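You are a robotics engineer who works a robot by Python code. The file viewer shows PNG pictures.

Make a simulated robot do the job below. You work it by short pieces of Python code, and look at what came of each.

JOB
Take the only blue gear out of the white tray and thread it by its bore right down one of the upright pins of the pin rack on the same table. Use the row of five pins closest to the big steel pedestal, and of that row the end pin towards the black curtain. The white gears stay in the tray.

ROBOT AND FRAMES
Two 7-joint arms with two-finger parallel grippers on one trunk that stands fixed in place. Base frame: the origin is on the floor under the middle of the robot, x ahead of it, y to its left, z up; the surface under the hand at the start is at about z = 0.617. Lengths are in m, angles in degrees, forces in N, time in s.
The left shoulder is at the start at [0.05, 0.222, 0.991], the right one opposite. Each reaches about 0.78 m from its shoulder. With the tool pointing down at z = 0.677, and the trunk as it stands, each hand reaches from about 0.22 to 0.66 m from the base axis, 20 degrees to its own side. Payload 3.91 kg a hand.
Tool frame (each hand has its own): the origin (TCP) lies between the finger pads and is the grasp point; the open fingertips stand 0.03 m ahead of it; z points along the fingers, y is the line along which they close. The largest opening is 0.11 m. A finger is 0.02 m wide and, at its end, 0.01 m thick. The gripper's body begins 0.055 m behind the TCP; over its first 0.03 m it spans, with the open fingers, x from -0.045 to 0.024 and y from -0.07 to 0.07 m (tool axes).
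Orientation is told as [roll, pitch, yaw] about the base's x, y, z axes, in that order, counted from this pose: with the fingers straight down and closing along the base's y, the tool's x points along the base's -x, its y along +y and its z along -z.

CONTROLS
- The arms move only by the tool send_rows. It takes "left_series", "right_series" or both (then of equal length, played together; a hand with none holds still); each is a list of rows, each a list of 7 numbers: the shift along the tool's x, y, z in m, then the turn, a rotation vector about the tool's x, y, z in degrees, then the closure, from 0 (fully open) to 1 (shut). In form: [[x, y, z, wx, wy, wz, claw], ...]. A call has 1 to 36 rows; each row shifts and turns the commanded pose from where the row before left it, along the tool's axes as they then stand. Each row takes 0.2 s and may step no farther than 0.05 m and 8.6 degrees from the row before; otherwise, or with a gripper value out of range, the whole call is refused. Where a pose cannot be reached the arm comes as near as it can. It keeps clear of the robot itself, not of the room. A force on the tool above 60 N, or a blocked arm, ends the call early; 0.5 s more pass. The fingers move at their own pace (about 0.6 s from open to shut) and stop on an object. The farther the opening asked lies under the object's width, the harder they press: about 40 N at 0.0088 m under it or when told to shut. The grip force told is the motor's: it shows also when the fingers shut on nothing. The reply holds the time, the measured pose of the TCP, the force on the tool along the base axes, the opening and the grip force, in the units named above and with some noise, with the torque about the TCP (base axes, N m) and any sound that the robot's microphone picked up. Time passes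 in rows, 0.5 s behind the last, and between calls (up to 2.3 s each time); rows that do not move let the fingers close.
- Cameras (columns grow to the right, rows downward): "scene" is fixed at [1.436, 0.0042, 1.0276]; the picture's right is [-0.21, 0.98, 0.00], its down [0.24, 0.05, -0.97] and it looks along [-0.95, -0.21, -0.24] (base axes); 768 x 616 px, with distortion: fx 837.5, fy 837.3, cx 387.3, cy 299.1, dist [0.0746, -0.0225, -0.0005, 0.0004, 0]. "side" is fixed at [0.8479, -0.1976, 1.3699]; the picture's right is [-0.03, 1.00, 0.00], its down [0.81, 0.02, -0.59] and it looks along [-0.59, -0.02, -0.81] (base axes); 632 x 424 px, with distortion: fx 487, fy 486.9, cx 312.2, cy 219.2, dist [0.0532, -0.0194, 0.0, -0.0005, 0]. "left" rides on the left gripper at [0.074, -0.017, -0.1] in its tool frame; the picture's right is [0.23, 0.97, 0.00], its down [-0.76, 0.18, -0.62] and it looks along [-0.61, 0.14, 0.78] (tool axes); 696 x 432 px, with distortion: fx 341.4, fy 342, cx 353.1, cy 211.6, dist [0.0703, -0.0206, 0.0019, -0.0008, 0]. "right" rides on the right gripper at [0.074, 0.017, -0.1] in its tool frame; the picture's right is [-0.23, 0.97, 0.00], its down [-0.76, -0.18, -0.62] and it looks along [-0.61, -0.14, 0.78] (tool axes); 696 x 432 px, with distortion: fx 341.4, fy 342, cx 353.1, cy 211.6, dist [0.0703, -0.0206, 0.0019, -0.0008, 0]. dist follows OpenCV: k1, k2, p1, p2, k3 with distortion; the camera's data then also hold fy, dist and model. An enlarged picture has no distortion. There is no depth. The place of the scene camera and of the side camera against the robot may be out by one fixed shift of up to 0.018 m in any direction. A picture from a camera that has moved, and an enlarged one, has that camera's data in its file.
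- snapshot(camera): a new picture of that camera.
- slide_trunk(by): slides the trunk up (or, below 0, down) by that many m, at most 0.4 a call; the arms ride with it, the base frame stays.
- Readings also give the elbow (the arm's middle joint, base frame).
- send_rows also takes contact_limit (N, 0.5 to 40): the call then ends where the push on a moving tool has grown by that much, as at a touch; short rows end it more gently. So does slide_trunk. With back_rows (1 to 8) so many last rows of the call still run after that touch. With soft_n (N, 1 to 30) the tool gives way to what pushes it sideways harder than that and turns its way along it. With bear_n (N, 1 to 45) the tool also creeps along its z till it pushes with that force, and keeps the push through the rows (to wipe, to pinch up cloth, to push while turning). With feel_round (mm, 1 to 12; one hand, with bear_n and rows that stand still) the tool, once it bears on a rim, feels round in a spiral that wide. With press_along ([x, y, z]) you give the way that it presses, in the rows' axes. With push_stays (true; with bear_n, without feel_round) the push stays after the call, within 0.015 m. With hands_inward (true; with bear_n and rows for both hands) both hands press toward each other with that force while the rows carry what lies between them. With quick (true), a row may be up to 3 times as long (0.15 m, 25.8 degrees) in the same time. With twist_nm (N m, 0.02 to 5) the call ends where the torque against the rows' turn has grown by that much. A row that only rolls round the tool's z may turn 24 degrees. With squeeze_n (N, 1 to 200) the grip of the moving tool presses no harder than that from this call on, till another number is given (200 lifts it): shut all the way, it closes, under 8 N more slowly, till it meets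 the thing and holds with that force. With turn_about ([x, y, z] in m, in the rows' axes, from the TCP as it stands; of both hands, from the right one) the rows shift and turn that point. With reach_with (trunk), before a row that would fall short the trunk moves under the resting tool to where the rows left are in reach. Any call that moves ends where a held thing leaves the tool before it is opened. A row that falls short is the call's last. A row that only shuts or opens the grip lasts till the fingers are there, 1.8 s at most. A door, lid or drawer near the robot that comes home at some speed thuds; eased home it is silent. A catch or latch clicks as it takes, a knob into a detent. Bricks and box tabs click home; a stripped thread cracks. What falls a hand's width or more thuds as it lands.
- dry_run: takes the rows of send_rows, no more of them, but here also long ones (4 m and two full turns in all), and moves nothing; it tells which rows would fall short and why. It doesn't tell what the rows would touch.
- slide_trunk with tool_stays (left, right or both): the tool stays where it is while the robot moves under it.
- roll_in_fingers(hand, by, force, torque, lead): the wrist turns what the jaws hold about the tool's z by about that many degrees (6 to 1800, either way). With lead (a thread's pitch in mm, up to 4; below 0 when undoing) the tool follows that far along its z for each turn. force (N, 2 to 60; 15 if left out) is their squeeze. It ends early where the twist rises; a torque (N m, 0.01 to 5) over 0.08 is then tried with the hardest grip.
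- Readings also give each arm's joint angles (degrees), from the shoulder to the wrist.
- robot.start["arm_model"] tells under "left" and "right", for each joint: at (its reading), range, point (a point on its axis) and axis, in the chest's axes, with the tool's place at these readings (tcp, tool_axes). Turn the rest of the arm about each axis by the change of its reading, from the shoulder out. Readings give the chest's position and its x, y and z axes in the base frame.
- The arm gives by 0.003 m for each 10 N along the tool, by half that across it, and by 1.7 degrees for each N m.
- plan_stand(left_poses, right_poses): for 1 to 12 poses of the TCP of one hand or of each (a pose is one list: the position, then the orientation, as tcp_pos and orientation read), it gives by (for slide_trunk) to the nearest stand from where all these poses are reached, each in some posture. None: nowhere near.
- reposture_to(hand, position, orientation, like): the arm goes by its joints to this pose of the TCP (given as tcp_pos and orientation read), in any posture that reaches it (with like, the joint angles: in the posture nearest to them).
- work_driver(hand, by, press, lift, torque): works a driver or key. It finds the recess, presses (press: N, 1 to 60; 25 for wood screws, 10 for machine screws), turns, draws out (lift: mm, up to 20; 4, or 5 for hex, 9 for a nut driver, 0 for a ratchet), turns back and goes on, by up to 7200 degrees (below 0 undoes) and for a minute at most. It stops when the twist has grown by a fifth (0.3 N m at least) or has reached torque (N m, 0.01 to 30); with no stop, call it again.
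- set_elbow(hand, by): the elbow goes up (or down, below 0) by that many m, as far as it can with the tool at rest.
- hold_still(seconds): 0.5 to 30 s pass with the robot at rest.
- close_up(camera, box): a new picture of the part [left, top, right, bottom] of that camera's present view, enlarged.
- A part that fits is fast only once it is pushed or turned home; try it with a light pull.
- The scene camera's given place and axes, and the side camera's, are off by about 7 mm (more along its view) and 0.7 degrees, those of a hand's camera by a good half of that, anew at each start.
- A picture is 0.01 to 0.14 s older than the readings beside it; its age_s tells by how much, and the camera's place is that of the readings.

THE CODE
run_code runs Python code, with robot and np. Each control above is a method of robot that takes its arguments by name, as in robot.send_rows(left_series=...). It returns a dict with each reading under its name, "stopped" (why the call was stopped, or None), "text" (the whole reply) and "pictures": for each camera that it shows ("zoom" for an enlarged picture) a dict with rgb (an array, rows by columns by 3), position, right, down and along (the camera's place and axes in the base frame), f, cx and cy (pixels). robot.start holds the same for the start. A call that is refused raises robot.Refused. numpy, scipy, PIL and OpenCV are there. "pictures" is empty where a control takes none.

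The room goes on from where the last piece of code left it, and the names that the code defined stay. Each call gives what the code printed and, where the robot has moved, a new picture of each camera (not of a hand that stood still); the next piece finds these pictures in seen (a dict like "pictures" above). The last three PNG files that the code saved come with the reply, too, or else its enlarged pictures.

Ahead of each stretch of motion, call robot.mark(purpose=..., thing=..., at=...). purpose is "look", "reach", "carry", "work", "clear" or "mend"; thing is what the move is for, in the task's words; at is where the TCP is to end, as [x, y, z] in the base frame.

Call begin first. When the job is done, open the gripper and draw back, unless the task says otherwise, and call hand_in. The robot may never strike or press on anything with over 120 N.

Request:
begin()

```text
The code runs in /workdir/runs/start0.
time: 0.0
left_tcp_pos: [0.4649, -0.0318, 0.9541]
left_orientation: [0.0, -0.1, 0.0]
left_wrist_force: [-0.3, 0.6, -0.7]
left_wrist_torque: [0.01, -0.02, 0.03]
left_finger_gap: 0.1099
left_gripper_force: 0.2
left_joint angles: [94.6, -0.6, -64.6, 67.1, 84.2, -115.2, 67.5]
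left_elbow: [0.3451, 0.2015, 1.0237]
right_tcp_pos: [0.2831, -0.3574, 0.8469]
right_orientation: [0.0, 0.0, -0.1]
right_wrist_force: [1.1, 0.7, 0.2]
right_wrist_torque: [-0.01, 0.0, 0.0]
right_finger_gap: 0.1099
right_gripper_force: 0.1
right_joint angles: [-11.3, 80.1, 27.2, 132.3, 93.4, -108.1, 39.5]
right_elbow: [0.0586, -0.5188, 0.9465]
trunk travel left (down, up): [-0.233, 0.25]
chest position: [-0.0001, -0.0001, 0.9909]
chest axes: [[1.0, 0.0002, 0.0], [-0.0002, 1.0, 0.0], [0.0, 0.0, 1.0]]
at 0 s; pictures: scene, right, left, side
```

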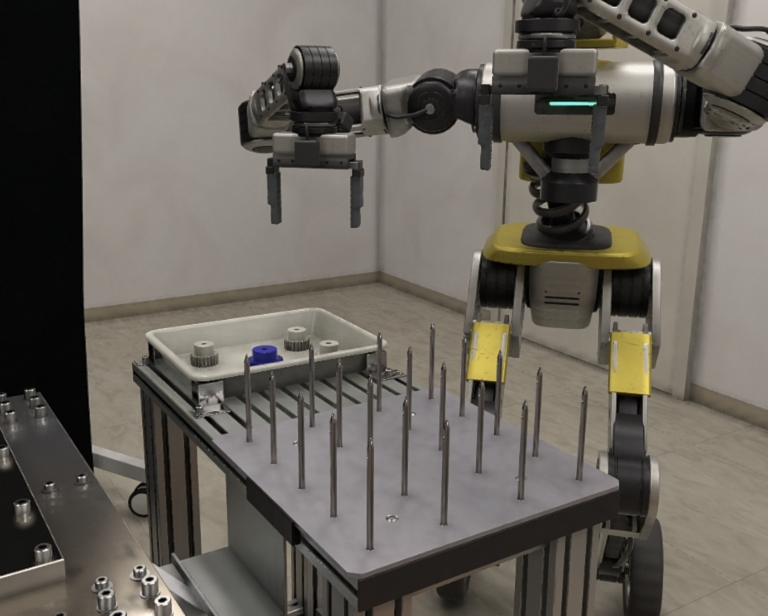

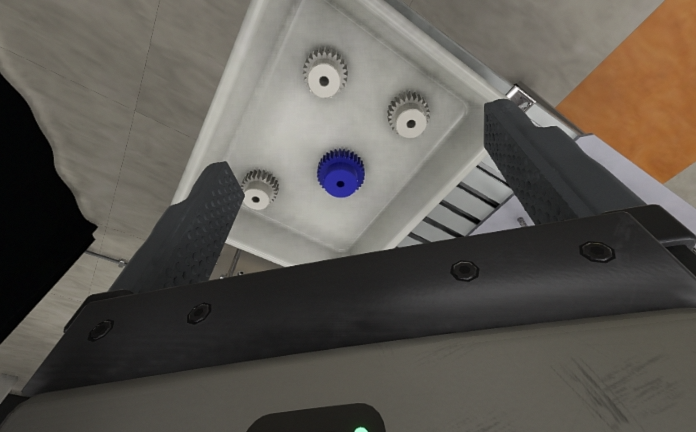

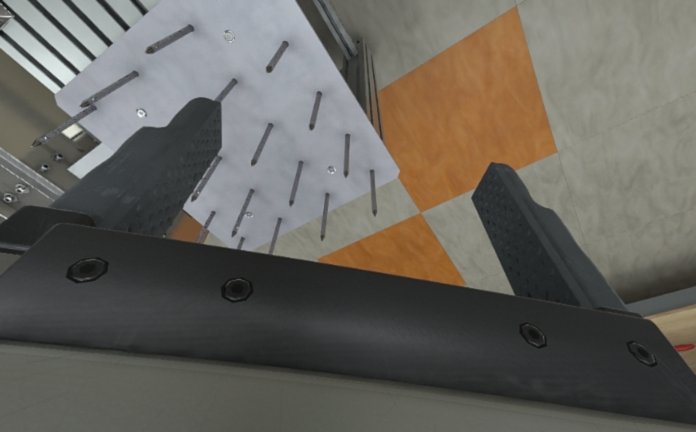

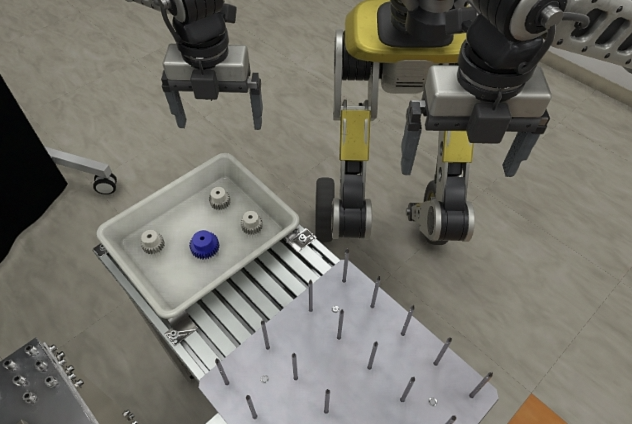

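```python
import cv2, json
from PIL import Image
S=robot.start
print(S.keys())
for k,v in S['pictures'].items():
    print(k,{a:(b if a!='rgb' else b.shape) for a,b in v.items()})
print(S['arm_model'])
def save(p,name): Image.fromarray(p['rgb'] if isinstance(p,dict) else p).save(name)
Z={}
def zoom(cam,box,name):
    r=robot.close_up(camera=cam,box=box)
    p=r['pictures']['zoom']; Z[name]=p; save(p,name+'.png')
    print(name,{a:(b if a!='rgb' else b.shape) for a,b in p.items()})
    return p
zoom('scene',[200,300,640,600],'sc_rack')
zoom('side',[170,215,240,275],'si_gear')
zoom('right',[300,135,385,210],'r_gear')
```

```text
dict_keys(['stopped', 'text', 'time', 'left_tcp_pos', 'left_orientation', 'left_wrist_force', 'left_wrist_torque', 'left_finger_gap', 'left_gripper_force', 'left_joint angles', 'left_elbow', 'right_tcp_pos', 'right_orientation', 'right_wrist_force', 'right_wrist_torque', 'right_finger_gap', 'right_gripper_force', 'right_joint angles', 'right_elbow', 'trunk travel left (down, up)', 'chest position', 'chest axes', 'pictures', 'arm_model'])
scene {'position': array([1.436 , 0.0042, 1.0276]), 'right': array([-0.213 ,  0.9771,  0.    ]), 'down': array([ 0.2381,  0.0519, -0.9698]), 'along': array([-0.9476, -0.2065, -0.2437]), 'f': 837.5, 'cx': 387.3, 'cy': 299.1, 'fy': 837.3, 'dist': array([ 0.0746, -0.0225, -0.0005,  0.0004,  0.    ]), 'model': 'radial', 'age_s': 0.021, 'rgb': (616, 768, 3)}
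right {'position': array([ 0.2087, -0.3415,  0.9473]), 'right': array([0.2239, 0.9746, 0.    ]), 'down': array([ 0.7622, -0.1752,  0.6232]), 'along': array([ 0.6074, -0.1395, -0.7821]), 'f': 341.4, 'cx': 353.1, 'cy': 211.6, 'fy': 342.0, 'dist': array([ 0.0703, -0.0206,  0.0019, -0.0008,  0.    ]), 'model': 'radial', 'age_s': 0.044, 'rgb': (432, 696, 3)}
left {'position': array([ 0.3908, -0.049 ,  1.0546]), 'right': array([-2.284e-01,  9.735e-01,  4.000e-04]), 'down': array([0.7615, 0.1784, 0.6231]), 'along': array([ 0.6065,  0.1427, -0.7821]), 'f': 341.4, 'cx': 353.1, 'cy': 211.6, 'fy': 342.0, 'dist': array([ 0.0703, -0.0206,  0.0019, -0.0008,  0.    ]), 'model': 'radial', 'age_s': 0.04, 'rgb': (432, 696, 3)}
side {'position': array([ 0.8479, -0.1976,  1.3699]), 'right': array([-0.0266,  0.9996,  0.    ]), 'down': array([ 0.8098,  0.0216, -0.5863]), 'along': array([-0.5861, -0.0156, -0.8101]), 'f': 487.0, 'cx': 312.2, 'cy': 219.2, 'fy': 486.9, 'dist': array([ 0.0532, -0.0194,  0.    , -0.0005,  0.    ]), 'model': 'radial', 'age_s': 0.033, 'rgb': (424, 632, 3)}
{'left': {'at': [94.64, -0.62, -64.59, 67.1, 84.22, -115.17, 67.49], 'range': [[-66.0, 170.0], [-23.0, 147.0], [-147.0, 147.0], [2.0, 144.0], [-164.0, 164.0], [-115.0, 115.0], [-172.0, 172.0]], 'point': [[0.05, 0.1578, 0.0], [0.05, 0.2222, 0.0], [0.139, 0.2213, 0.0072], [0.3457, 0.201, 0.0326], [0.3964, 0.1307, 0.0699], [0.4643, -0.033, 0.1531], [0.4643, -0.033, 0.0981]], 'axis': [[0.0, -1.0, 0.0], [-0.0808, 0.0, 0.9967], [-0.9967, 0.0108, -0.0808], [0.0684, -0.4291, -0.9007], [-0.3469, 0.8362, -0.4247], [-0.9238, -0.383, 0.0004], [0.0006, -0.0004, 1.0]], 'slides': [False, False, False, False, False, False, False], 'tcp': [0.4642, -0.033, -0.0369], 'tool_axes': [[-1.0, -0.0002, 0.0006], [-0.0002, 1.0, 0.0004], [-0.0006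, 0.0004, -1.0]]}, 'right': {'at': [-11.28, 80.14, 27.2, 132.3, 93.37, -108.13, 39.55], 'range': [[-66.0, 170.0], [-23.0, 147.0], [-147.0, 147.0], [2.0, 144.0], [-164.0, 164.0], [-115.0, 115.0], [-172.0, 172.0]], 'point': [[0.05, -0.1578, 0.0], [0.05, -0.2222, 0.0], [0.047, -0.3102, -0.015], [0.0592, -0.517, -0.0446], [0.1392, -0.4769, -0.0149], [0.2827, -0.3583, 0.0461], [0.2827, -0.3583, -0.0089]], 'axis': [[0.0, -1.0, 0.0], [-0.9807, 0.0, 0.1955], [-0.0335, -0.9852, -0.168], [-0.2769, -0.1524, 0.9487], [0.7328, 0.6052, 0.3111], [0.6368, -0.771, 0.0], [-0.0001, -0.0001, -1.0]], 'slides': [False, False, False, False, False, False, False], 'tcp': [0.2827, -0.3583, -0.1439], 'tool_axes': [[-1.0, -0.0001, 0.0001], [-0.0001, 1.0, -0.0001], [-0.0001, -0.0001, -1.0]]}}
sc_rack {'position': array([1.436 , 0.0042, 1.0276]), 'right': array([-0.213 ,  0.9771,  0.    ]), 'down': array([ 0.2381,  0.0519, -0.9698]), 'along': array([-0.9476, -0.2065, -0.2437]), 'f': 1469.8, 'cx': 327.5, 'cy': 58.0, 'age_s': 0.021, 'rgb': (614, 768, 3)}
si_gear {'position': array([ 0.8479, -0.1976,  1.3699]), 'right': array([-0.0266,  0.9996,  0.    ]), 'down': array([ 0.8098,  0.0216, -0.5863]), 'along': array([-0.5861, -0.0156, -0.8101]), 'f': 3427.2, 'cx': 1067.6, 'cy': 29.4, 'age_s': 0.033, 'rgb': (421, 632, 3)}
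r_gear {'position': array([ 0.2087, -0.3415,  0.9473]), 'right': array([0.2239, 0.9746, 0.    ]), 'down': array([ 0.7622, -0.1752,  0.6232]), 'along': array([ 0.6074, -0.1395, -0.7821]), 'f': 1984.2, 'cx': 409.3, 'cy': 443.3, 'age_s': 0.044, 'rgb': (434, 696, 3)}
at 0 s; pictures: sc_rack.png, si_gear.png, r_gear.png
```

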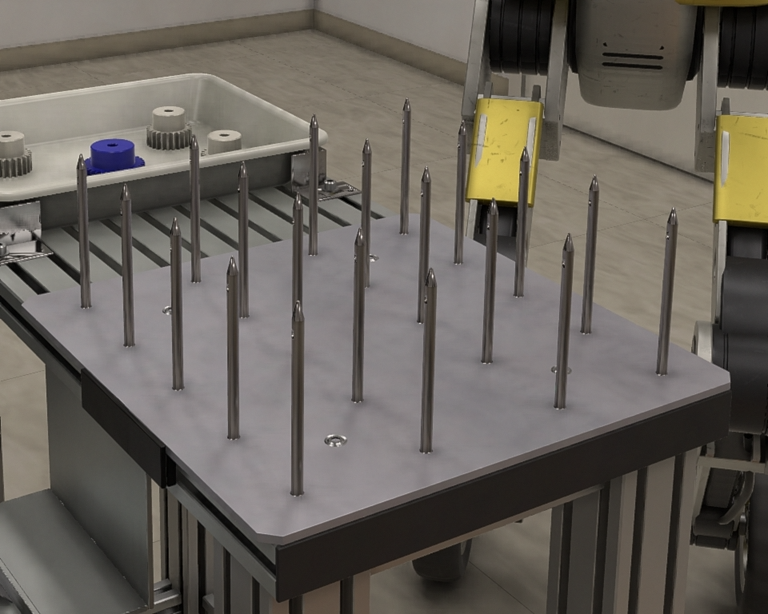

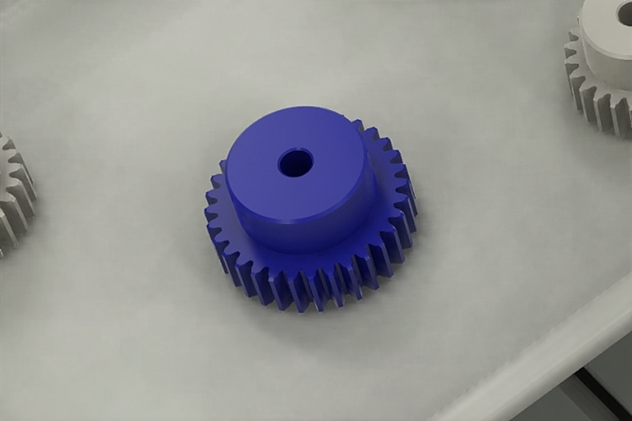

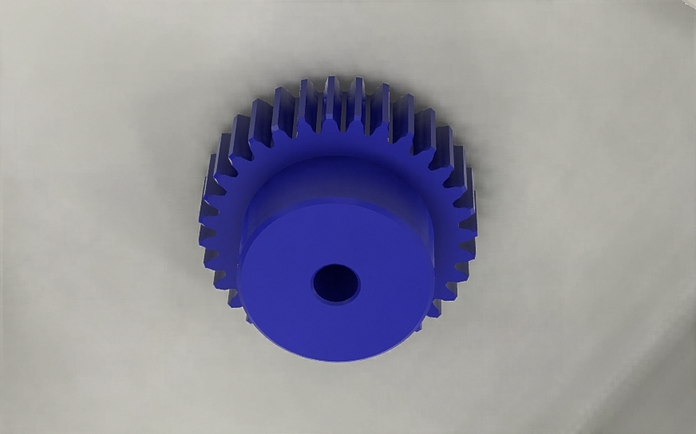

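```python
def ray(p,u,v):
    if 'dist' in p:
        K=np.array([[p['f'],0,p['cx']],[0,p['fy'],p['cy']],[0,0,1]])
        x,y=cv2.undistortPoints(np.array([[[u,v]]],float),K,np.array(p['dist']))[0,0]
    else:
        x,y=(u-p['cx'])/p['f'],(v-p['cy'])/p['f']
    d=x*np.array(p['right'])+y*np.array(p['down'])+np.array(p['along'])
    return np.array(p['position']),d/np.linalg.norm(d)
def proj(p,X):
    X=np.atleast_2d(X)-np.array(p['position'])
    c=np.stack([X@p['right'],X@p['down'],X@p['along']],1)
    if 'dist' in p:
        K=np.array([[p['f'],0,p['cx']],[0,p['fy'],p['cy']],[0,0,1]])
        return cv2.projectPoints(c,np.zeros(3),np.zeros(3),K,np.array(p['dist']))[0][:,0]
    return np.stack([p['cx']+p['f']*c[:,0]/c[:,2],p['cy']+p['f']*c[:,1]/c[:,2]],1)
def tri(rays):
    A=np.zeros((3,3));b=np.zeros(3)
    for o,d in rays:
        M=np.eye(3)-np.outer(d,d);A+=M;b+=M@o
    X=np.linalg.solve(A,b)
    return X,[np.linalg.norm(np.cross(X-o,d)) for o,d in rays]
def atz(p,u,v,z):
    o,d=ray(p,u,v);return o+d*(z-o[2])/d[2]
np.set_printoptions(precision=4,suppress=True)
P0=S['pictures']
print('gear top',tri([ray(Z['si_gear'],295.5,162),ray(Z['r_gear'],336,285),ray(Z['sc_rack'],112,144)]))
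print('gear top',tri([ray(Z['si_gear'],295.5,162),ray(Z['r_gear'],336,285)]))
print('pin tip',tri([ray(P0['side'],217,359),ray(Z['sc_rack'],81,154)]))
print('pin base',tri([ray(P0['side'],226,384),ray(Z['sc_rack'],86,306)]))
zoom('side',[190,300,360,424],'si_pins')
zoom('scene',[195,335,325,455],'sc_pin')
zoom('left',[0,0,420,260],'l_pins')
```

```text
gear top (array([ 0.3875, -0.3971,  0.6756]), [np.float64(0.002585993486873322), np.float64(0.003545687190128333), np.float64(0.0032963598735068094)])
gear top (array([ 0.3877, -0.397 ,  0.6713]), [np.float64(0.0018513541961388612), np.float64(0.0018513541961388336)])
pin tip (array([ 0.6262, -0.327 ,  0.7502]), [np.float64(0.0003418513129141114), np.float64(0.00034185131291430667)])
pin base (array([ 0.6265, -0.3287,  0.6496]), [np.float64(0.0004364184855483029), np.float64(0.0004364184855483484)])
si_pins {'position': array([ 0.8479, -0.1976,  1.3699]), 'right': array([-0.0266,  0.9996,  0.    ]), 'down': array([ 0.8098,  0.0216, -0.5863]), 'along': array([-0.5861, -0.0156, -0.8101]), 'f': 1674.5, 'cx': 442.9, 'cy': -276.8, 'age_s': 0.033, 'rgb': (421, 632, 3)}
sc_pin {'position': array([1.436 , 0.0042, 1.0276]), 'right': array([-0.213 ,  0.9771,  0.    ]), 'down': array([ 0.2381,  0.0519, -0.9698]), 'along': array([-0.9476, -0.2065, -0.2437]), 'f': 4298.5, 'cx': 1035.2, 'cy': -184.0, 'age_s': 0.021, 'rgb': (614, 768, 3)}
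l_pins {'position': array([ 0.3908, -0.049 ,  1.0546]), 'right': array([-0.2284,  0.9735,  0.0004]), 'down': array([0.7615, 0.1784, 0.6231]), 'along': array([ 0.6065,  0.1427, -0.7821]), 'f': 581.5, 'cx': 577.1, 'cy': 352.3, 'age_s': 0.04, 'rgb': (434, 696, 3)}
at 0 s; pictures: si_pins.png, sc_pin.png, l_pins.png
```

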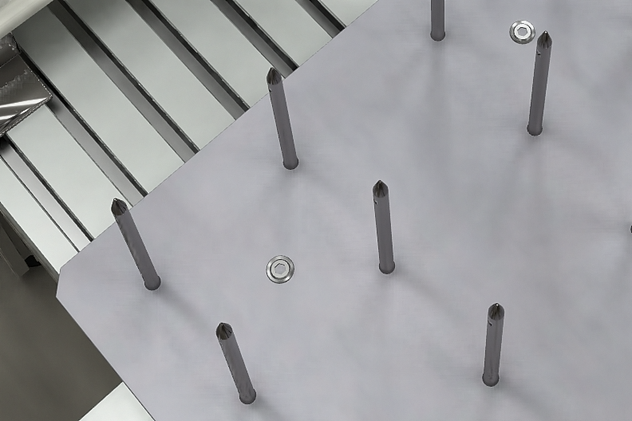

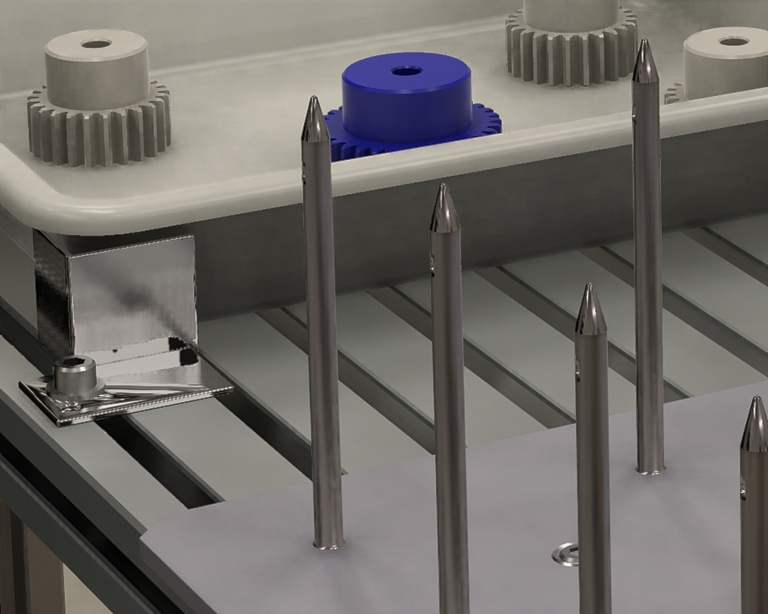

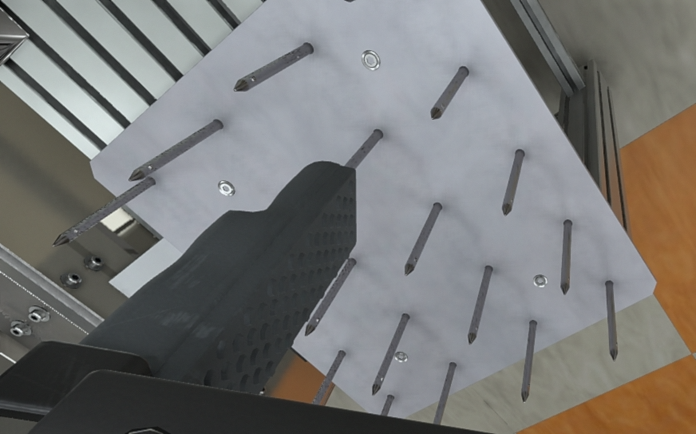

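```python
zoom('right',[220,30,450,225],'r_tray')
zoom('side',[130,175,275,270],'si_tray')
zoom('scene',[180,300,350,400],'sc_tray')
```

```text
r_tray {'position': array([ 0.2087, -0.3415,  0.9473]), 'right': array([0.2239, 0.9746, 0.    ]), 'down': array([ 0.7622, -0.1752,  0.6232]), 'along': array([ 0.6074, -0.1395, -0.7821]), 'f': 772.1, 'cx': 387.7, 'cy': 403.9, 'age_s': 0.044, 'rgb': (434, 696, 3)}
si_tray {'position': array([ 0.8479, -0.1976,  1.3699]), 'right': array([-0.0266,  0.9996,  0.    ]), 'down': array([ 0.8098,  0.0216, -0.5863]), 'along': array([-0.5861, -0.0156, -0.8101]), 'f': 2141.8, 'cx': 795.2, 'cy': 196.0, 'age_s': 0.033, 'rgb': (421, 632, 3)}
sc_tray {'position': array([1.436 , 0.0042, 1.0276]), 'right': array([-0.213 ,  0.9771,  0.    ]), 'down': array([ 0.2381,  0.0519, -0.9698]), 'along': array([-0.9476, -0.2065, -0.2437]), 'f': 3800.5, 'cx': 936.9, 'cy': 76.3, 'age_s': 0.021, 'rgb': (614, 768, 3)}
at 0 s; pictures: r_tray.png, si_tray.png, sc_tray.png
```

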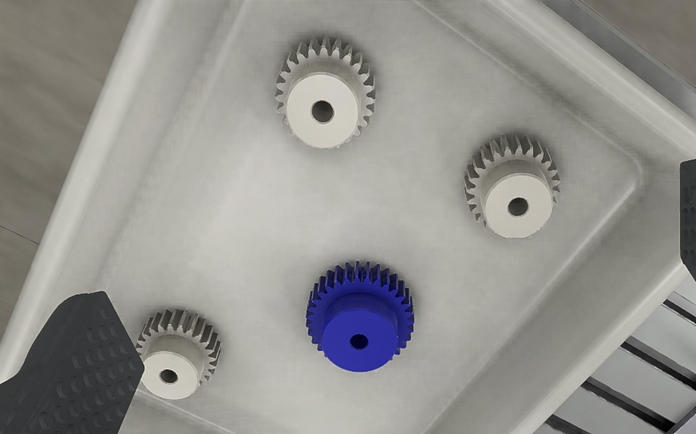

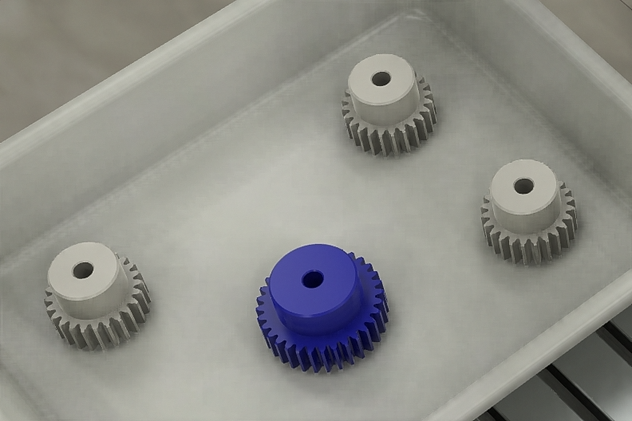

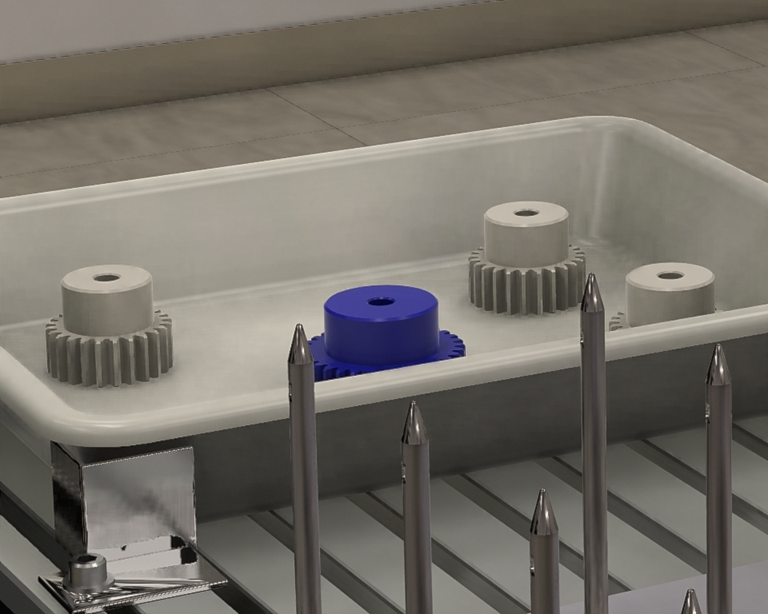

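```python
zoom('scene',[240,110,390,240],'sc_rg')
zoom('side',[140,35,290,140],'si_rg')
zoom('side',[290,240,510,424],'si_pins2')
```

```text
sc_rg {'position': array([1.436 , 0.0042, 1.0276]), 'right': array([-0.213 ,  0.9771,  0.    ]), 'down': array([ 0.2381,  0.0519, -0.9698]), 'along': array([-0.9476, -0.2065, -0.2437]), 'f': 3975.0, 'cx': 726.1, 'cy': 894.1, 'age_s': 0.021, 'rgb': (614, 768, 3)}
si_rg {'position': array([ 0.8479, -0.1976,  1.3699]), 'right': array([-0.0266,  0.9996,  0.    ]), 'down': array([ 0.8098,  0.0216, -0.5863]), 'along': array([-0.5861, -0.0156, -0.8101]), 'f': 1966.5, 'cx': 705.2, 'cy': 738.5, 'age_s': 0.033, 'rgb': (421, 632, 3)}
si_pins2 {'position': array([ 0.8479, -0.1976,  1.3699]), 'right': array([-0.0266,  0.9996,  0.    ]), 'down': array([ 0.8098,  0.0216, -0.5863]), 'along': array([-0.5861, -0.0156, -0.8101]), 'f': 1124.9, 'cx': 114.8, 'cy': -47.8, 'age_s': 0.033, 'rgb': (421, 632, 3)}
at 0 s; pictures: sc_rg.png, si_rg.png, si_pins2.png
```

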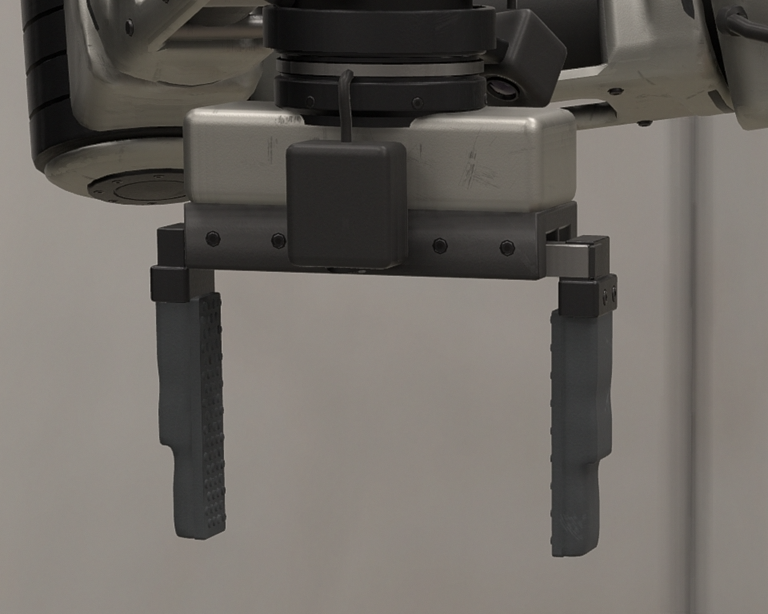

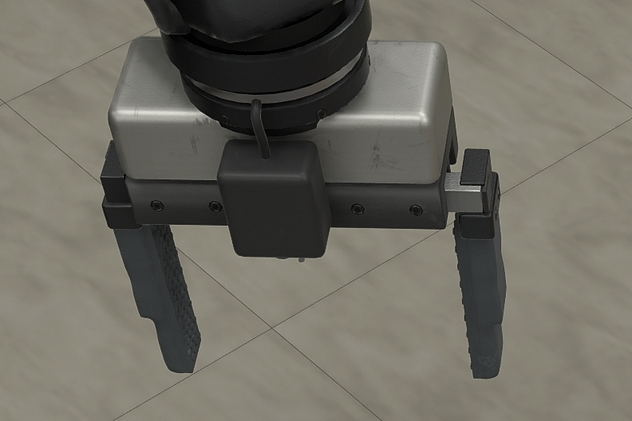

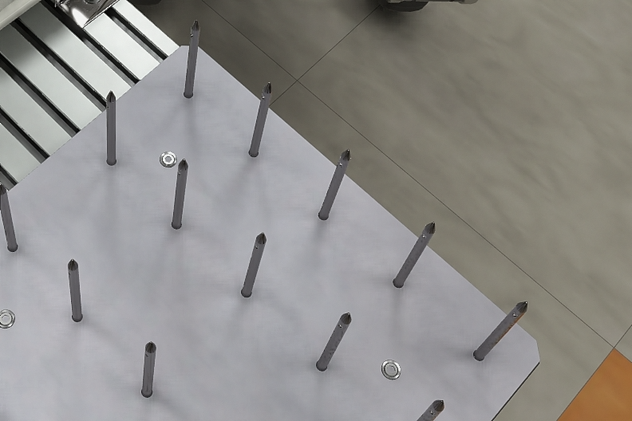

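```python
from scipy.spatial.transform import Rotation as Rot
from scipy.optimize import least_squares
OBS=[]
def add(img,d):
    for k,uv in d.items(): OBS.append((img,k,uv))
add('sc_rack',dict(A0t=(81,154),A0b=(86,306),A1t=(125,183),A1b=(129,345),A2t=(175,218),A2b=(178,388),B0t=(194,135),B0b=(196,281),B1t=(242,161),B1b=(245,317),B2t=(298,192),
 C0t=(314,115),C0b=(313,254),C1t=(367,140),C1b=(365,286),C2t=(427,167),C2b=(422,322),C3t=(494,199),C3b=(487,361),C4t=(569,234),C4b=(560,407),
 D0t=(407,99),D0b=(404,233),D1t=(463,121),D1b=(458,263),D2t=(526,147),D2b=(519,295),D3t=(595,177),D3b=(586,332),D4t=(673,208),D4b=(662,374),B3t=(360,228),B3b=(358,401),B4t=(431,268),B4b=(426,451)))
add('sc_pin',dict(A0t=(314.5,96),A0b=(329,545),A1t=(444,183),A2t=(589,283),B0t=(644,39),B0b=(651,470),G=(406,70.5),W1=(97,44),W3=(733,41)))
add('si_pins',dict(A0t=(116,200),A0b=(152,283),A1t=(223,324),A1b=(248,397),B0t=(273,68),B0b=(291,163),B1t=(380,181),B1b=(387,268),B2t=(497,305),B2b=(491,380),C1t=(546,32),C1b=(535,130),C0b=(438,35),s1=(280,269),s2=(522,32)))
add('si_pins2',dict(D0t=(196,21),D0b=(189,94),C0t=(111,92),C0b=(112,161),D1t=(269,83),D1b=(254,153),D2t=(348,150),D2b=(323,216),C2t=(262,234),C2b=(246,293),D3t=(433,223),D3b=(398,284),C3t=(348,314),C3b=(322,367),D4t=(526,302),D4b=(478,356),C4t=(441,401),s3=(391,369),s2=(168,159)))
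add('si_tray',dict(G=(313.5,279),W1=(83.5,270.5),W2=(381,79),W3=(523.5,186)))
add('sc_tray',dict(G=(381,301),W1=(107,277.5),W2=(526,212),W3=(671,275.5)))
add('r_tray',dict(G=(359,341.5),W1=(168.5,376.5),W2=(322.5,111.5),W3=(518,206.5)))
names=sorted(set(k for _,k,_ in OBS))
X0={}
for k in names:
    ims=[(i,uv) for i,kk,uv in OBS if kk==k]
    if len(set(i[:2] for i,_ in ims))>1:
        X,e=tri([ray(Z[i],*uv) for i,uv in ims])
    else: X=atz(Z[ims[0][0]],*ims[0][1],0.75 if k.endswith('t') else 0.65)
    X0[k]=X
    print(k,X,proj(Z['l_pins'],X).round())
```

```text
A0b [ 0.6253 -0.3285  0.6487] [[126. 180.]]
A0t [ 0.6257 -0.3275  0.7501] [[ 23. 249.]]
A1b [ 0.6706 -0.2833  0.6477] [[203. 247.]]
A1t [ 0.6704 -0.2825  0.7494] [[125. 323.]]
A2b [ 0.722  -0.2366  0.65  ] [[271. 313.]]
A2t [ 0.721 -0.236  0.75 ] [[213. 392.]]
B0b [ 0.5703 -0.2731  0.6483] [[195. 122.]]
B0t [ 0.5701 -0.2725  0.7494] [[100. 180.]]
B1b [ 0.6154 -0.2277  0.6469] [[272. 197.]]
B1t [ 0.6152 -0.2278  0.7491] [[202. 267.]]
B2b [ 0.6615 -0.1827  0.65  ] [[335. 264.]]
B2t [ 0.6603 -0.1824  0.748 ] [[287. 338.]]
B3b [ 0.7158 -0.1357  0.65  ] [[393. 329.]]
B3t [ 0.7146 -0.1353  0.75  ] [[359. 409.]]
B4b [ 0.7617 -0.0912  0.65  ] [[440. 377.]]
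B4t [ 0.7617 -0.0904  0.75  ] [[418. 461.]]
C0b [ 0.5058 -0.2088  0.6478] [[287.  43.]]
C0t [ 0.5059 -0.2085  0.748 ] [[209.  85.]]
C1b [ 0.5512 -0.1636  0.6469] [[361. 131.]]
C1t [ 0.5503 -0.1633  0.7469] [[309. 188.]]
C2b [ 0.5956 -0.1187  0.6453] [[423. 203.]]
C2t [ 0.5957 -0.1181  0.7465] [[390. 273.]]
C3b [ 0.6415 -0.0731  0.6452] [[477. 267.]]
C3t [ 0.6405 -0.0726  0.7451] [[458. 342.]]
C4b [ 0.6993 -0.0274  0.65  ] [[520. 337.]]
C4t [ 0.6856 -0.0276  0.7444] [[513. 400.]]
D0b [ 0.4508 -0.1542  0.6472] [[378. -36.]]
D0t [ 0.4514 -0.1541  0.7475] [[319. -12.]]
D1b [ 0.4958 -0.1091  0.6459] [[449.  65.]]
D1t [ 0.4962 -0.1088  0.7472] [[415. 113.]]
D2b [ 0.5411 -0.0638  0.6454] [[508. 149.]]
D2t [ 0.5406 -0.0631  0.7458] [[492. 210.]]
D3b [ 0.5866 -0.0185  0.6442] [[557. 220.]]
D3t [ 0.5854 -0.0178  0.744 ] [[554. 289.]]
D4b [0.6311 0.0271 0.6423] [[600. 279.]]
D4t [0.6309 0.0275 0.7441] [[606. 357.]]
G [ 0.3873 -0.3973  0.676 ] [[-228. -363.]]
W1 [ 0.3872 -0.4863  0.6769] [[-494. -444.]]
W2 [ 0.2894 -0.3839  0.6777] [[-373. -813.]]
W3 [ 0.3402 -0.3205  0.6756] [[ -71. -476.]]
s1 [ 0.6181 -0.2737  0.65  ] [[204. 188.]]
s2 [ 0.5045 -0.1697  0.65  ] [[350.  57.]]
s3 [ 0.6429 -0.0309  0.65  ] [[528. 282.]]
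at 0 s; pictures: none, as the robot has not moved
```

```python
add('l_pins',dict(A0t=(54,244),A0b=(150,182),B0t=(130,179),B0b=(218,124),C0t=(235,89),C0b=(307,48),s2=(371,60),s1=(226,188),D1t=(433,118),D1b=(464,71),C1b=(378,133),C2t=(407,274),C2b=(437,207),D2t=(505,214),D2b=(520,153),D3t=(565,293),D3b=(568,223),D4t=(614,359),D4b=(609,283),C3t=(471,344),C3b=(489,268),C4t=(524,401),C4b=(533,323),s3=(541,281),B2t=(306,335),B2b=(352,262),B3t=(374,394),B3b=(406,316)))
zoom('scene',[465,30,625,190],'sc_lg')
zoom('side',[390,60,565,190],'si_lg')
```

```text
sc_lg {'position': array([1.436 , 0.0042, 1.0276]), 'right': array([-0.213 ,  0.9771,  0.    ]), 'down': array([ 0.2381,  0.0519, -0.9698]), 'along': array([-0.9476, -0.2065, -0.2437]), 'f': 3244.6, 'cx': -222.3, 'cy': 1033.9, 'age_s': 0.021, 'rgb': (614, 768, 3)}
si_lg {'position': array([ 0.8479, -0.1976,  1.3699]), 'right': array([-0.0266,  0.9996,  0.    ]), 'down': array([ 0.8098,  0.0216, -0.5863]), 'along': array([-0.5861, -0.0156, -0.8101]), 'f': 1586.0, 'cx': -216.8, 'cy': 515.1, 'age_s': 0.033, 'rgb': (421, 632, 3)}
at 0 s; pictures: sc_lg.png, si_lg.png
```

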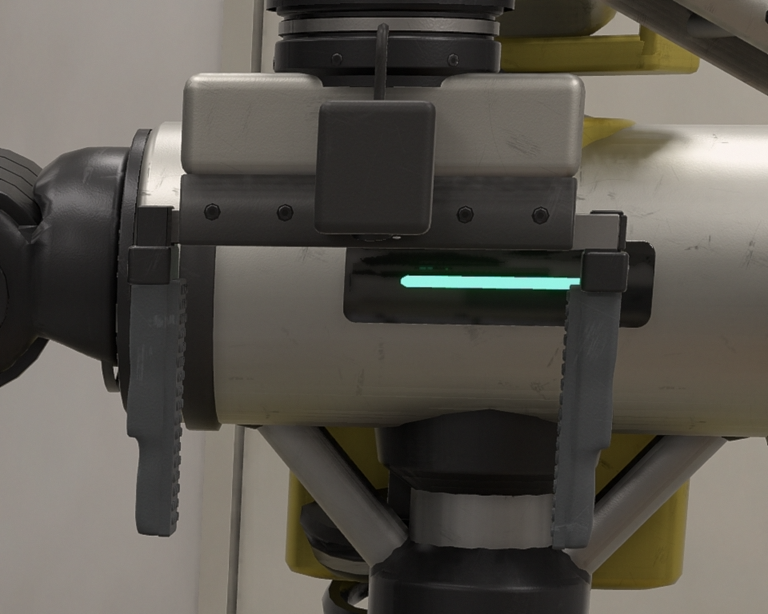

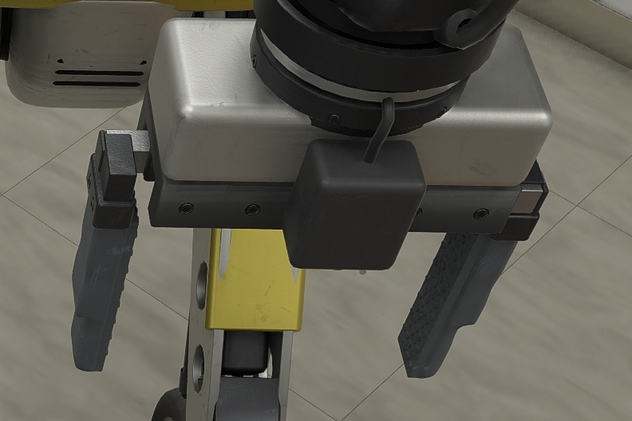

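```python
R0=np.diag([-1.,1,-1])
def Rof(o): return Rot.from_euler('xyz',o,degrees=True).as_matrix()@R0
def pose(r,h='right'): return np.array(r[h+'_tcp_pos']),Rof(r[h+'_orientation'])
Z['r_0']=P0['right'];Z['l_0']=P0['left']
TOBS=[]
def addt(img,ps,d):
    for k,uv in d.items(): TOBS.append((img,ps,k,uv))
pr=pose(S);pl=pose(S,'left')
addt('sc_rg',pr,dict(f1=(213,239),f2=(279,241),f3=(440,245.5),f4=(507,247.5),t1=(191,539),t2=(569,556)))
addt('si_rg',pr,dict(f1=(157,205.5),f2=(215,207),f3=(357.5,209),f4=(416,210.5),t1=(180,372),t2=(485,378)))
addt('sc_lg',pl,dict(f1=(212,212),f2=(285,212.5),f3=(465,214.5),f4=(540,215),t1=(154,535),t2=(570,548)))
addt('si_lg',pl,dict(f1=(186,208),f2=(252,209.5),f4=(481.5,213),t1=(88,371),t2=(420,377)))
addt('r_0',pr,dict(b1=(100,329),b2=(199,313),b3=(464,270.5),b4=(597,251)))
addt('l_0',pl,dict(b1=(87,270),b2=(237,289.5),b3=(533,335),b4=(641,353)))
CI={'sc':0,'si':1,'r_':2,'l_':3}
def corr(p,c):
    q=dict(p);M=np.stack([p['right'],p['down'],p['along']],1)
    U,_,Vt=np.linalg.svd(M);M=U@Vt
    q['position']=np.array(p['position'])+M@c[:3]
    M2=M@Rot.from_rotvec(c[3:]).as_matrix()
    q['right'],q['down'],q['along']=M2.T
    return q
def solve(verbose=True):
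    global CC,PT,G_
    keys=sorted(set((k[:2] if k[0] in 'ABCD' else k) for _,k,_ in OBS))
    def unpack(x):
        C=x[:24].reshape(4,6);g=x[24:38];xy=x[38:].reshape(-1,2)
        return C,g,dict(zip(keys,xy))
    def pt(k,g,xy):
        if k[0] in 'ABCD': return np.r_[xy[k[:2]],g[0] if k[2]=='b' else g[1]]
        if k[0]=='s': return np.r_[xy[k],g[0]]
        if k[0]=='W': return np.r_[xy[k],g[2]]
        return np.r_[xy[k],g[3]]
    def tp(k,g):
        a,y1,y2,zs,w,ab,yt=g[4:11]
        ys=[-y1,-y2,y2,y1]
        if k[0]=='f': return np.array([-a,ys[int(k[1])-1],zs])
        if k[0]=='b': return np.array([ab,ys[int(k[1])-1],zs])
        return np.array([-w,yt*(-1 if k[1]=='1' else 1),0.0295])
    def res(x):
        C,g,xy=unpack(x);r=[]
        cams={i:corr(Z[i],C[CI[i[:2]]]) for i in set([o[0] for o in OBS]+[o[0] for o in TOBS])}
        for i,k,uv in OBS: r+=list((proj(cams[i],pt(k,g,xy))[0]-uv)/(1.5 if k[-1]=='b' else 1.))
        for i,ps,k,uv in TOBS: r+=list((proj(cams[i],ps[0]+ps[1]@tp(k,g))[0]-uv)/(3 if k[0]=='t' else 2.))
        sh=g[11:14]
        for j,n in enumerate(['scene','side']):
            M=np.stack([P0[n][a] for a in('right','down','along')],1)
            r+=list((C[j,:3]-M.T@sh)/np.array([.005,.005,.008]))+list(C[j,3:]/np.radians(.5))
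        for j in(2,3): r+=list(C[j,:3]/.003)+list(C[j,3:]/np.radians(.3))
        r+=list(sh/.01)+[(g[4]-g[9])/.001,(g[8]-.007)/.002]
        return np.array(r)
    x0=np.r_[np.zeros(24),.648,.748,.676,.676,.02,.049,.027,-.065,.007,.02,.06,0,0,0,np.array([(X0.get(k) if k in X0 else X0[k+'t'])[:2] for k in keys]).ravel()]
    s=least_squares(res,x0,loss='soft_l1',x_scale=0.01)
    CC,G_,xy=unpack(s.x)
    PT={k:pt(k,G_,xy) for _,k,_ in OBS}
    r=res(s.x)
    if verbose:
        print('rms',np.sqrt((r**2).mean()));print(CC[:,:3]*1e3,np.degrees(CC[:,3:]));print(G_)
        n=0
        for o in OBS+TOBS:
            if np.hypot(*r[n:n+2])>2.5: print(o[0],o[-2],r[n:n+2])
            n+=2
        for k in['A0t','A0b','A1t','B0t','C0t','G','W1','W2','W3']: print(k,PT[k])
solve()
def cam(n): return corr(Z[n],CC[CI[n[:2]]])
```

```text
rms 0.4554656808018901
[[  3.4556  10.3403 -14.5404]
 [  3.4172  12.7104  -4.5184]
 [  1.1213   4.8239  -2.4784]
 [ -1.0317   2.5576   3.9254]] [[-0.3561 -0.1985 -0.7192]
 [-0.108  -0.0222 -0.1155]
 [ 0.3621 -0.0289  0.2544]
 [ 0.1816 -0.3636 -0.1951]]
[ 0.6308  0.7333  0.6592  0.6592  0.0231  0.046   0.0252 -0.0645  0.0085
  0.0236  0.0607  0.0117  0.0045 -0.0052]
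A0t [ 0.6353 -0.3261  0.7333]
A0b [ 0.6353 -0.3261  0.6308]
A1t [ 0.6811 -0.2801  0.7333]
B0t [ 0.5792 -0.2705  0.7333]
C0t [ 0.5142 -0.2056  0.7333]
G [ 0.3976 -0.3973  0.6592]
W1 [ 0.3961 -0.4889  0.6592]
W2 [ 0.2954 -0.3848  0.6592]
W3 [ 0.3495 -0.3187  0.6592]
at 0 s; pictures: none, as the robot has not moved
```

```python
def circ(c,r,n=72,R=np.eye(3)):
    t=np.linspace(0,2*np.pi,n);return np.array(c)+(np.stack([r*np.cos(t),r*np.sin(t),0*t],1))@R.T
def overlay(n,pts,name,col=(255,60,0),sc=2,gain=1.0):
    p=cam(n);im=cv2.resize(np.clip(p['rgb']*gain,0,255).astype(np.uint8),None,fx=sc,fy=sc,interpolation=cv2.INTER_CUBIC)
    for u in proj(p,np.vstack(pts)):
        cv2.circle(im,(int(round((u[0]+.5)*sc)),int(round((u[1]+.5)*sc))),1,col,-1)
    save(im,name)
G=PT['G']
def gearpts(G,R=np.eye(3),rh=.016,hh=.015,rt=.024,H=.030,rb=.004):
    z=R[:,2]
    return [circ(G,rh,R=R),circ(G,rb,24,R=R),circ(G-hh*z,rh,R=R),circ(G-hh*z,rt,R=R),circ(G-H*z,rt,R=R)]
overlay('si_gear',gearpts(G),'o1.png',gain=1.4);overlay('r_gear',gearpts(G),'o2.png',gain=1.4);overlay('sc_pin',gearpts(G)+[circ(PT['A0b'],.003,20),circ(PT['A0t']-[0,0,.01],.003,20)],'o3.png',gain=1.4)
Z['sc_0']=P0['scene'];Z['si_0']=P0['side']
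for a,b in [((224,154),(316,309)),((98,233),(147,332)),((167,319),(197,376)),((298,222),(386,341))]:
    print(tri([ray(cam('si_0'),*a),ray(cam('sc_0'),*b)]))
```

```text
(array([ 0.2052, -0.3833,  0.6674]), [np.float64(0.0007556201960270991), np.float64(0.0007556201960268966)])
(array([ 0.3995, -0.5728,  0.6708]), [np.float64(0.0005998879982140685), np.float64(0.0005998879982142582)])
(array([ 0.5539, -0.424 ,  0.6709]), [np.float64(0.0007829203396589097), np.float64(0.0007829203396589631)])
(array([ 0.369 , -0.231 ,  0.6749]), [np.float64(0.0010182601938006678), np.float64(0.0010182601938007018)])
at 0 s; pictures: o1.png, o2.png, o3.png
```

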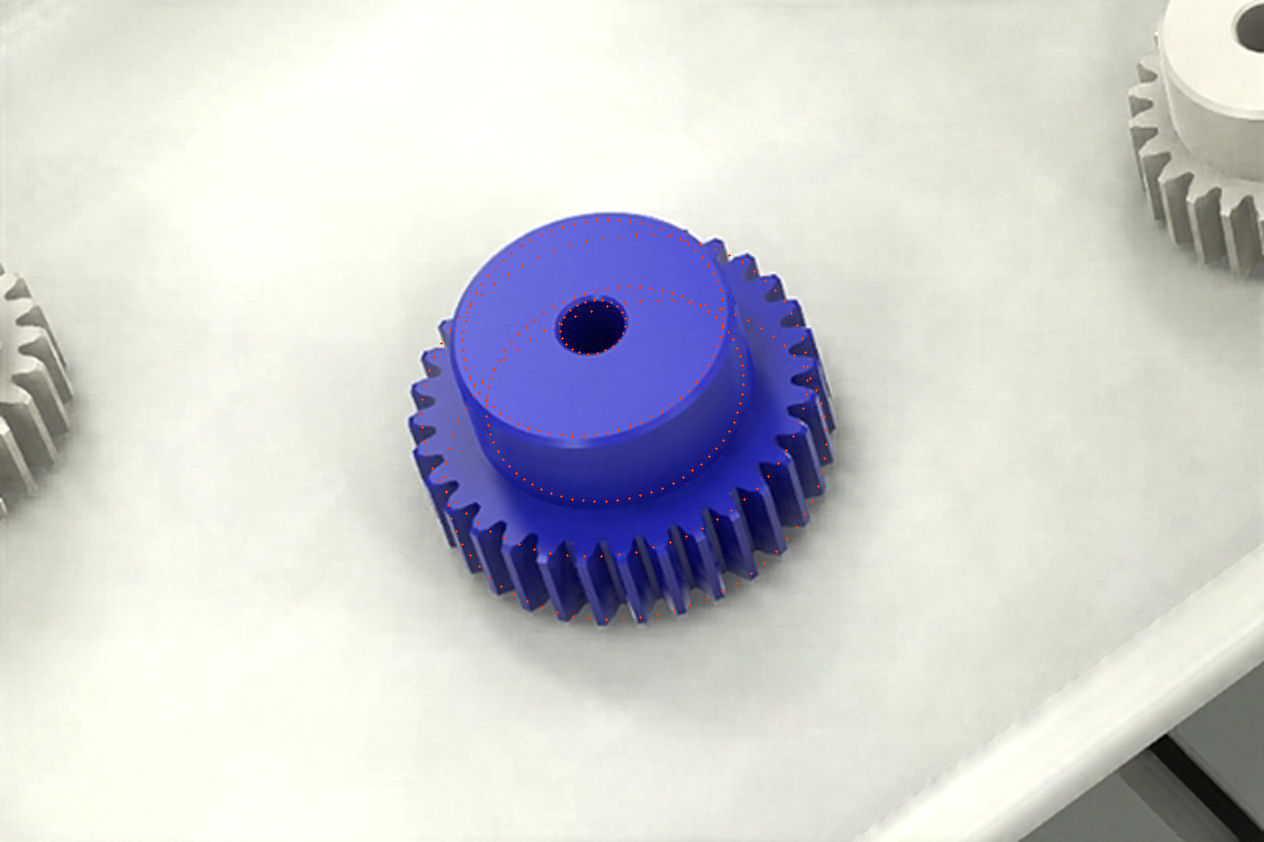

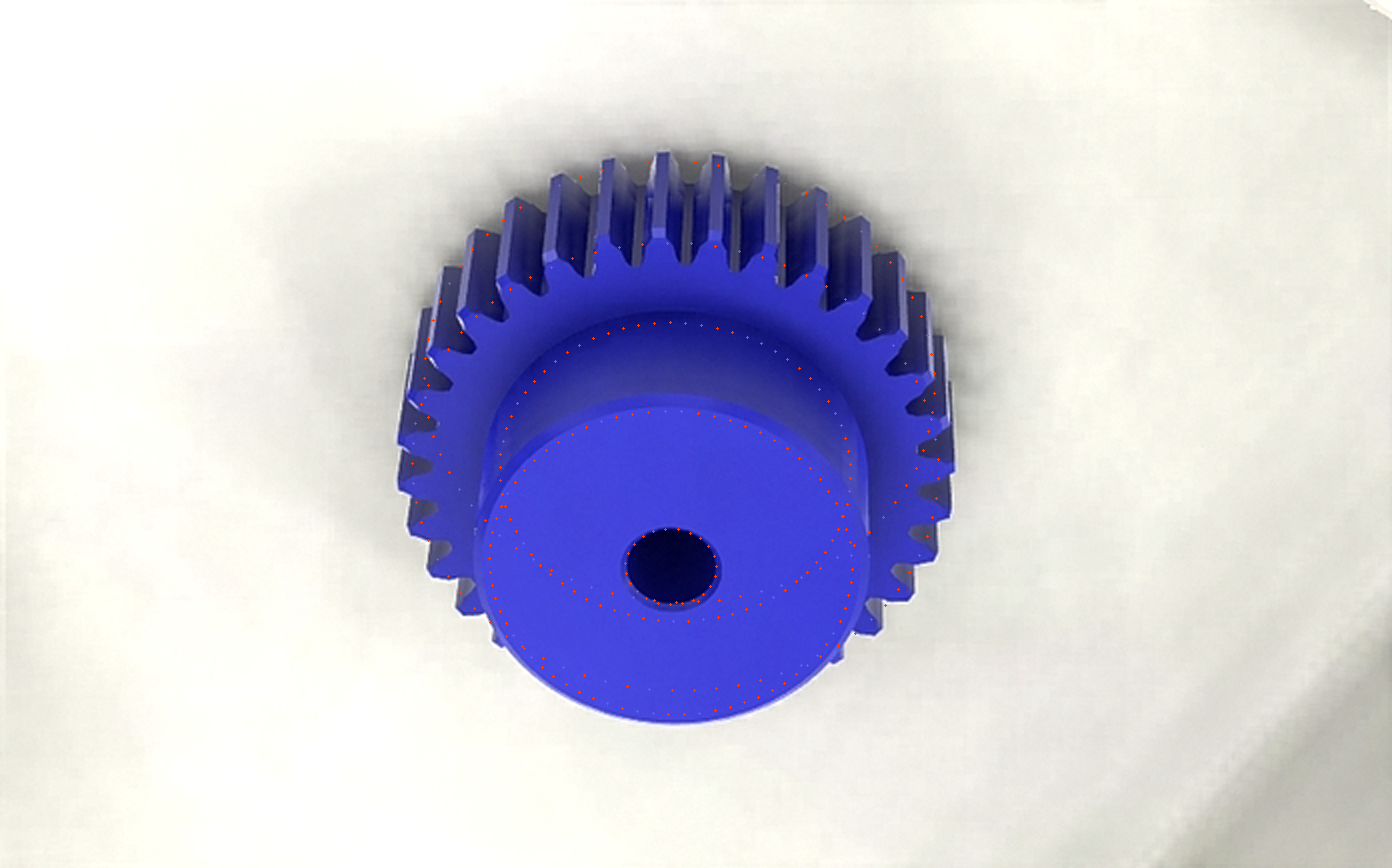

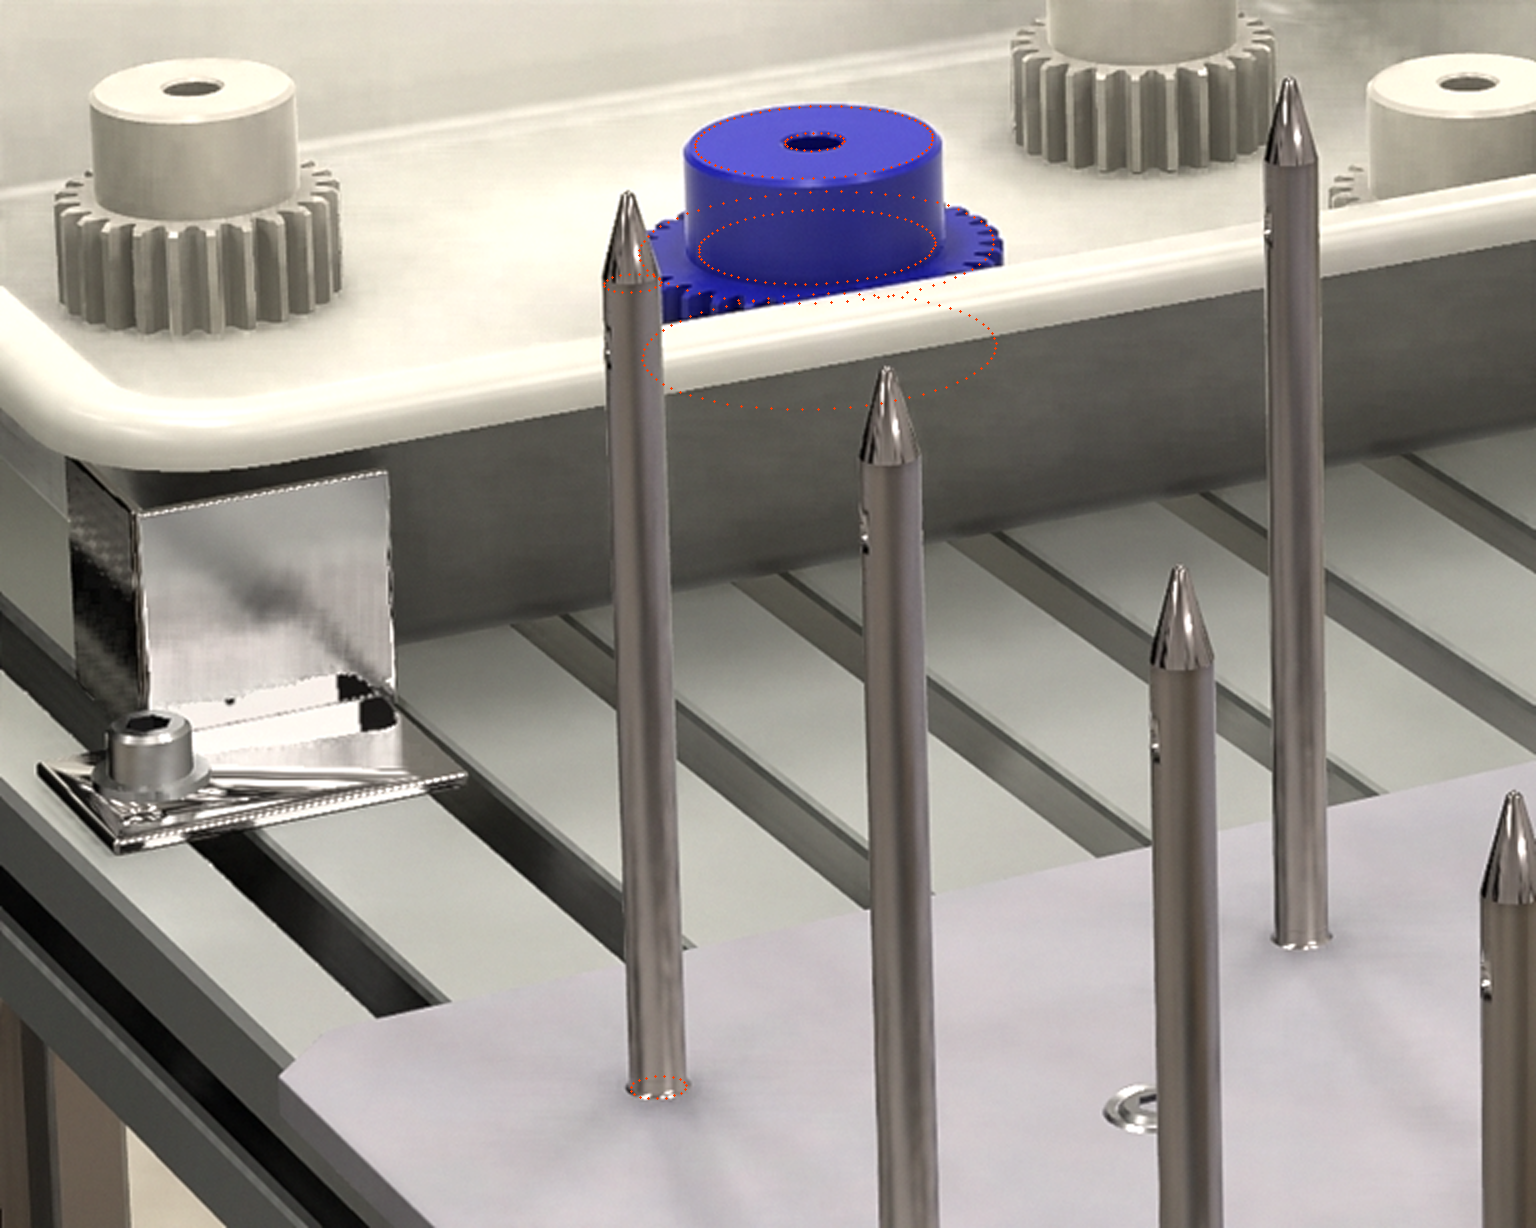

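```python
from scipy.spatial.transform import Slerp
def rows_from(p,R,poses):
    out=[]
    for q,Q,c in poses:
        out.append([float(a) for a in np.r_[R.T@(q-p),np.degrees(Rot.from_matrix(R.T@Q).as_rotvec()),c]]);p,R=q,Q
    return out
PIN=PT['A0t'].copy();ZP=PT['A0b'][2]
def plan(th,psi):
    Rg=Rof([0,-th,psi])
    # gear axis crosses the fingertip edge at tool x=+0.002; lowest corner 2 mm over the teeth
    tip=G+[0,0,-0.015+0.002+0.007*np.sin(np.radians(th))]
    pg=tip-Rg@np.array([0.002,0,0.03])
    return Rg,pg
for th,psi in[(25,45),(25,38),(28,38),(22,35)]:
    Rg,pg=plan(th,psi);off=pg-(G-[0,0,.03])
    poses=[(pg+[0,0,.04],Rg,.45),(pg,Rg,.45),(pg+[0,0,.1],Rg,.7),(PIN+[0,0,.03]+off,Rg,.7),(np.r_[PIN[:2],ZP]+off,Rg,.7)]
    print(th,psi,Rg[:,2],pg,poses[-1][0])
    print(robot.dry_run(right_series=rows_from(*pr,poses))['text'])
```

```text
25 45 [ 0.2988  0.2988 -0.9063] [ 0.3899 -0.405   0.6772] [ 0.6277 -0.3338  0.6788]
every row is in reach
25 38 [ 0.333   0.2602 -0.9063] [ 0.389  -0.404   0.6772] [ 0.6268 -0.3328  0.6788]
every row is in reach
28 38 [ 0.3699  0.289  -0.8829] [ 0.3879 -0.4049  0.677 ] [ 0.6256 -0.3337  0.6785]
every row is in reach
22 35 [ 0.3069  0.2149 -0.9272] [ 0.3899 -0.4027  0.6774] [ 0.6277 -0.3315  0.679 ]
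every row is in reach
at 0 s; pictures: scene, side
```

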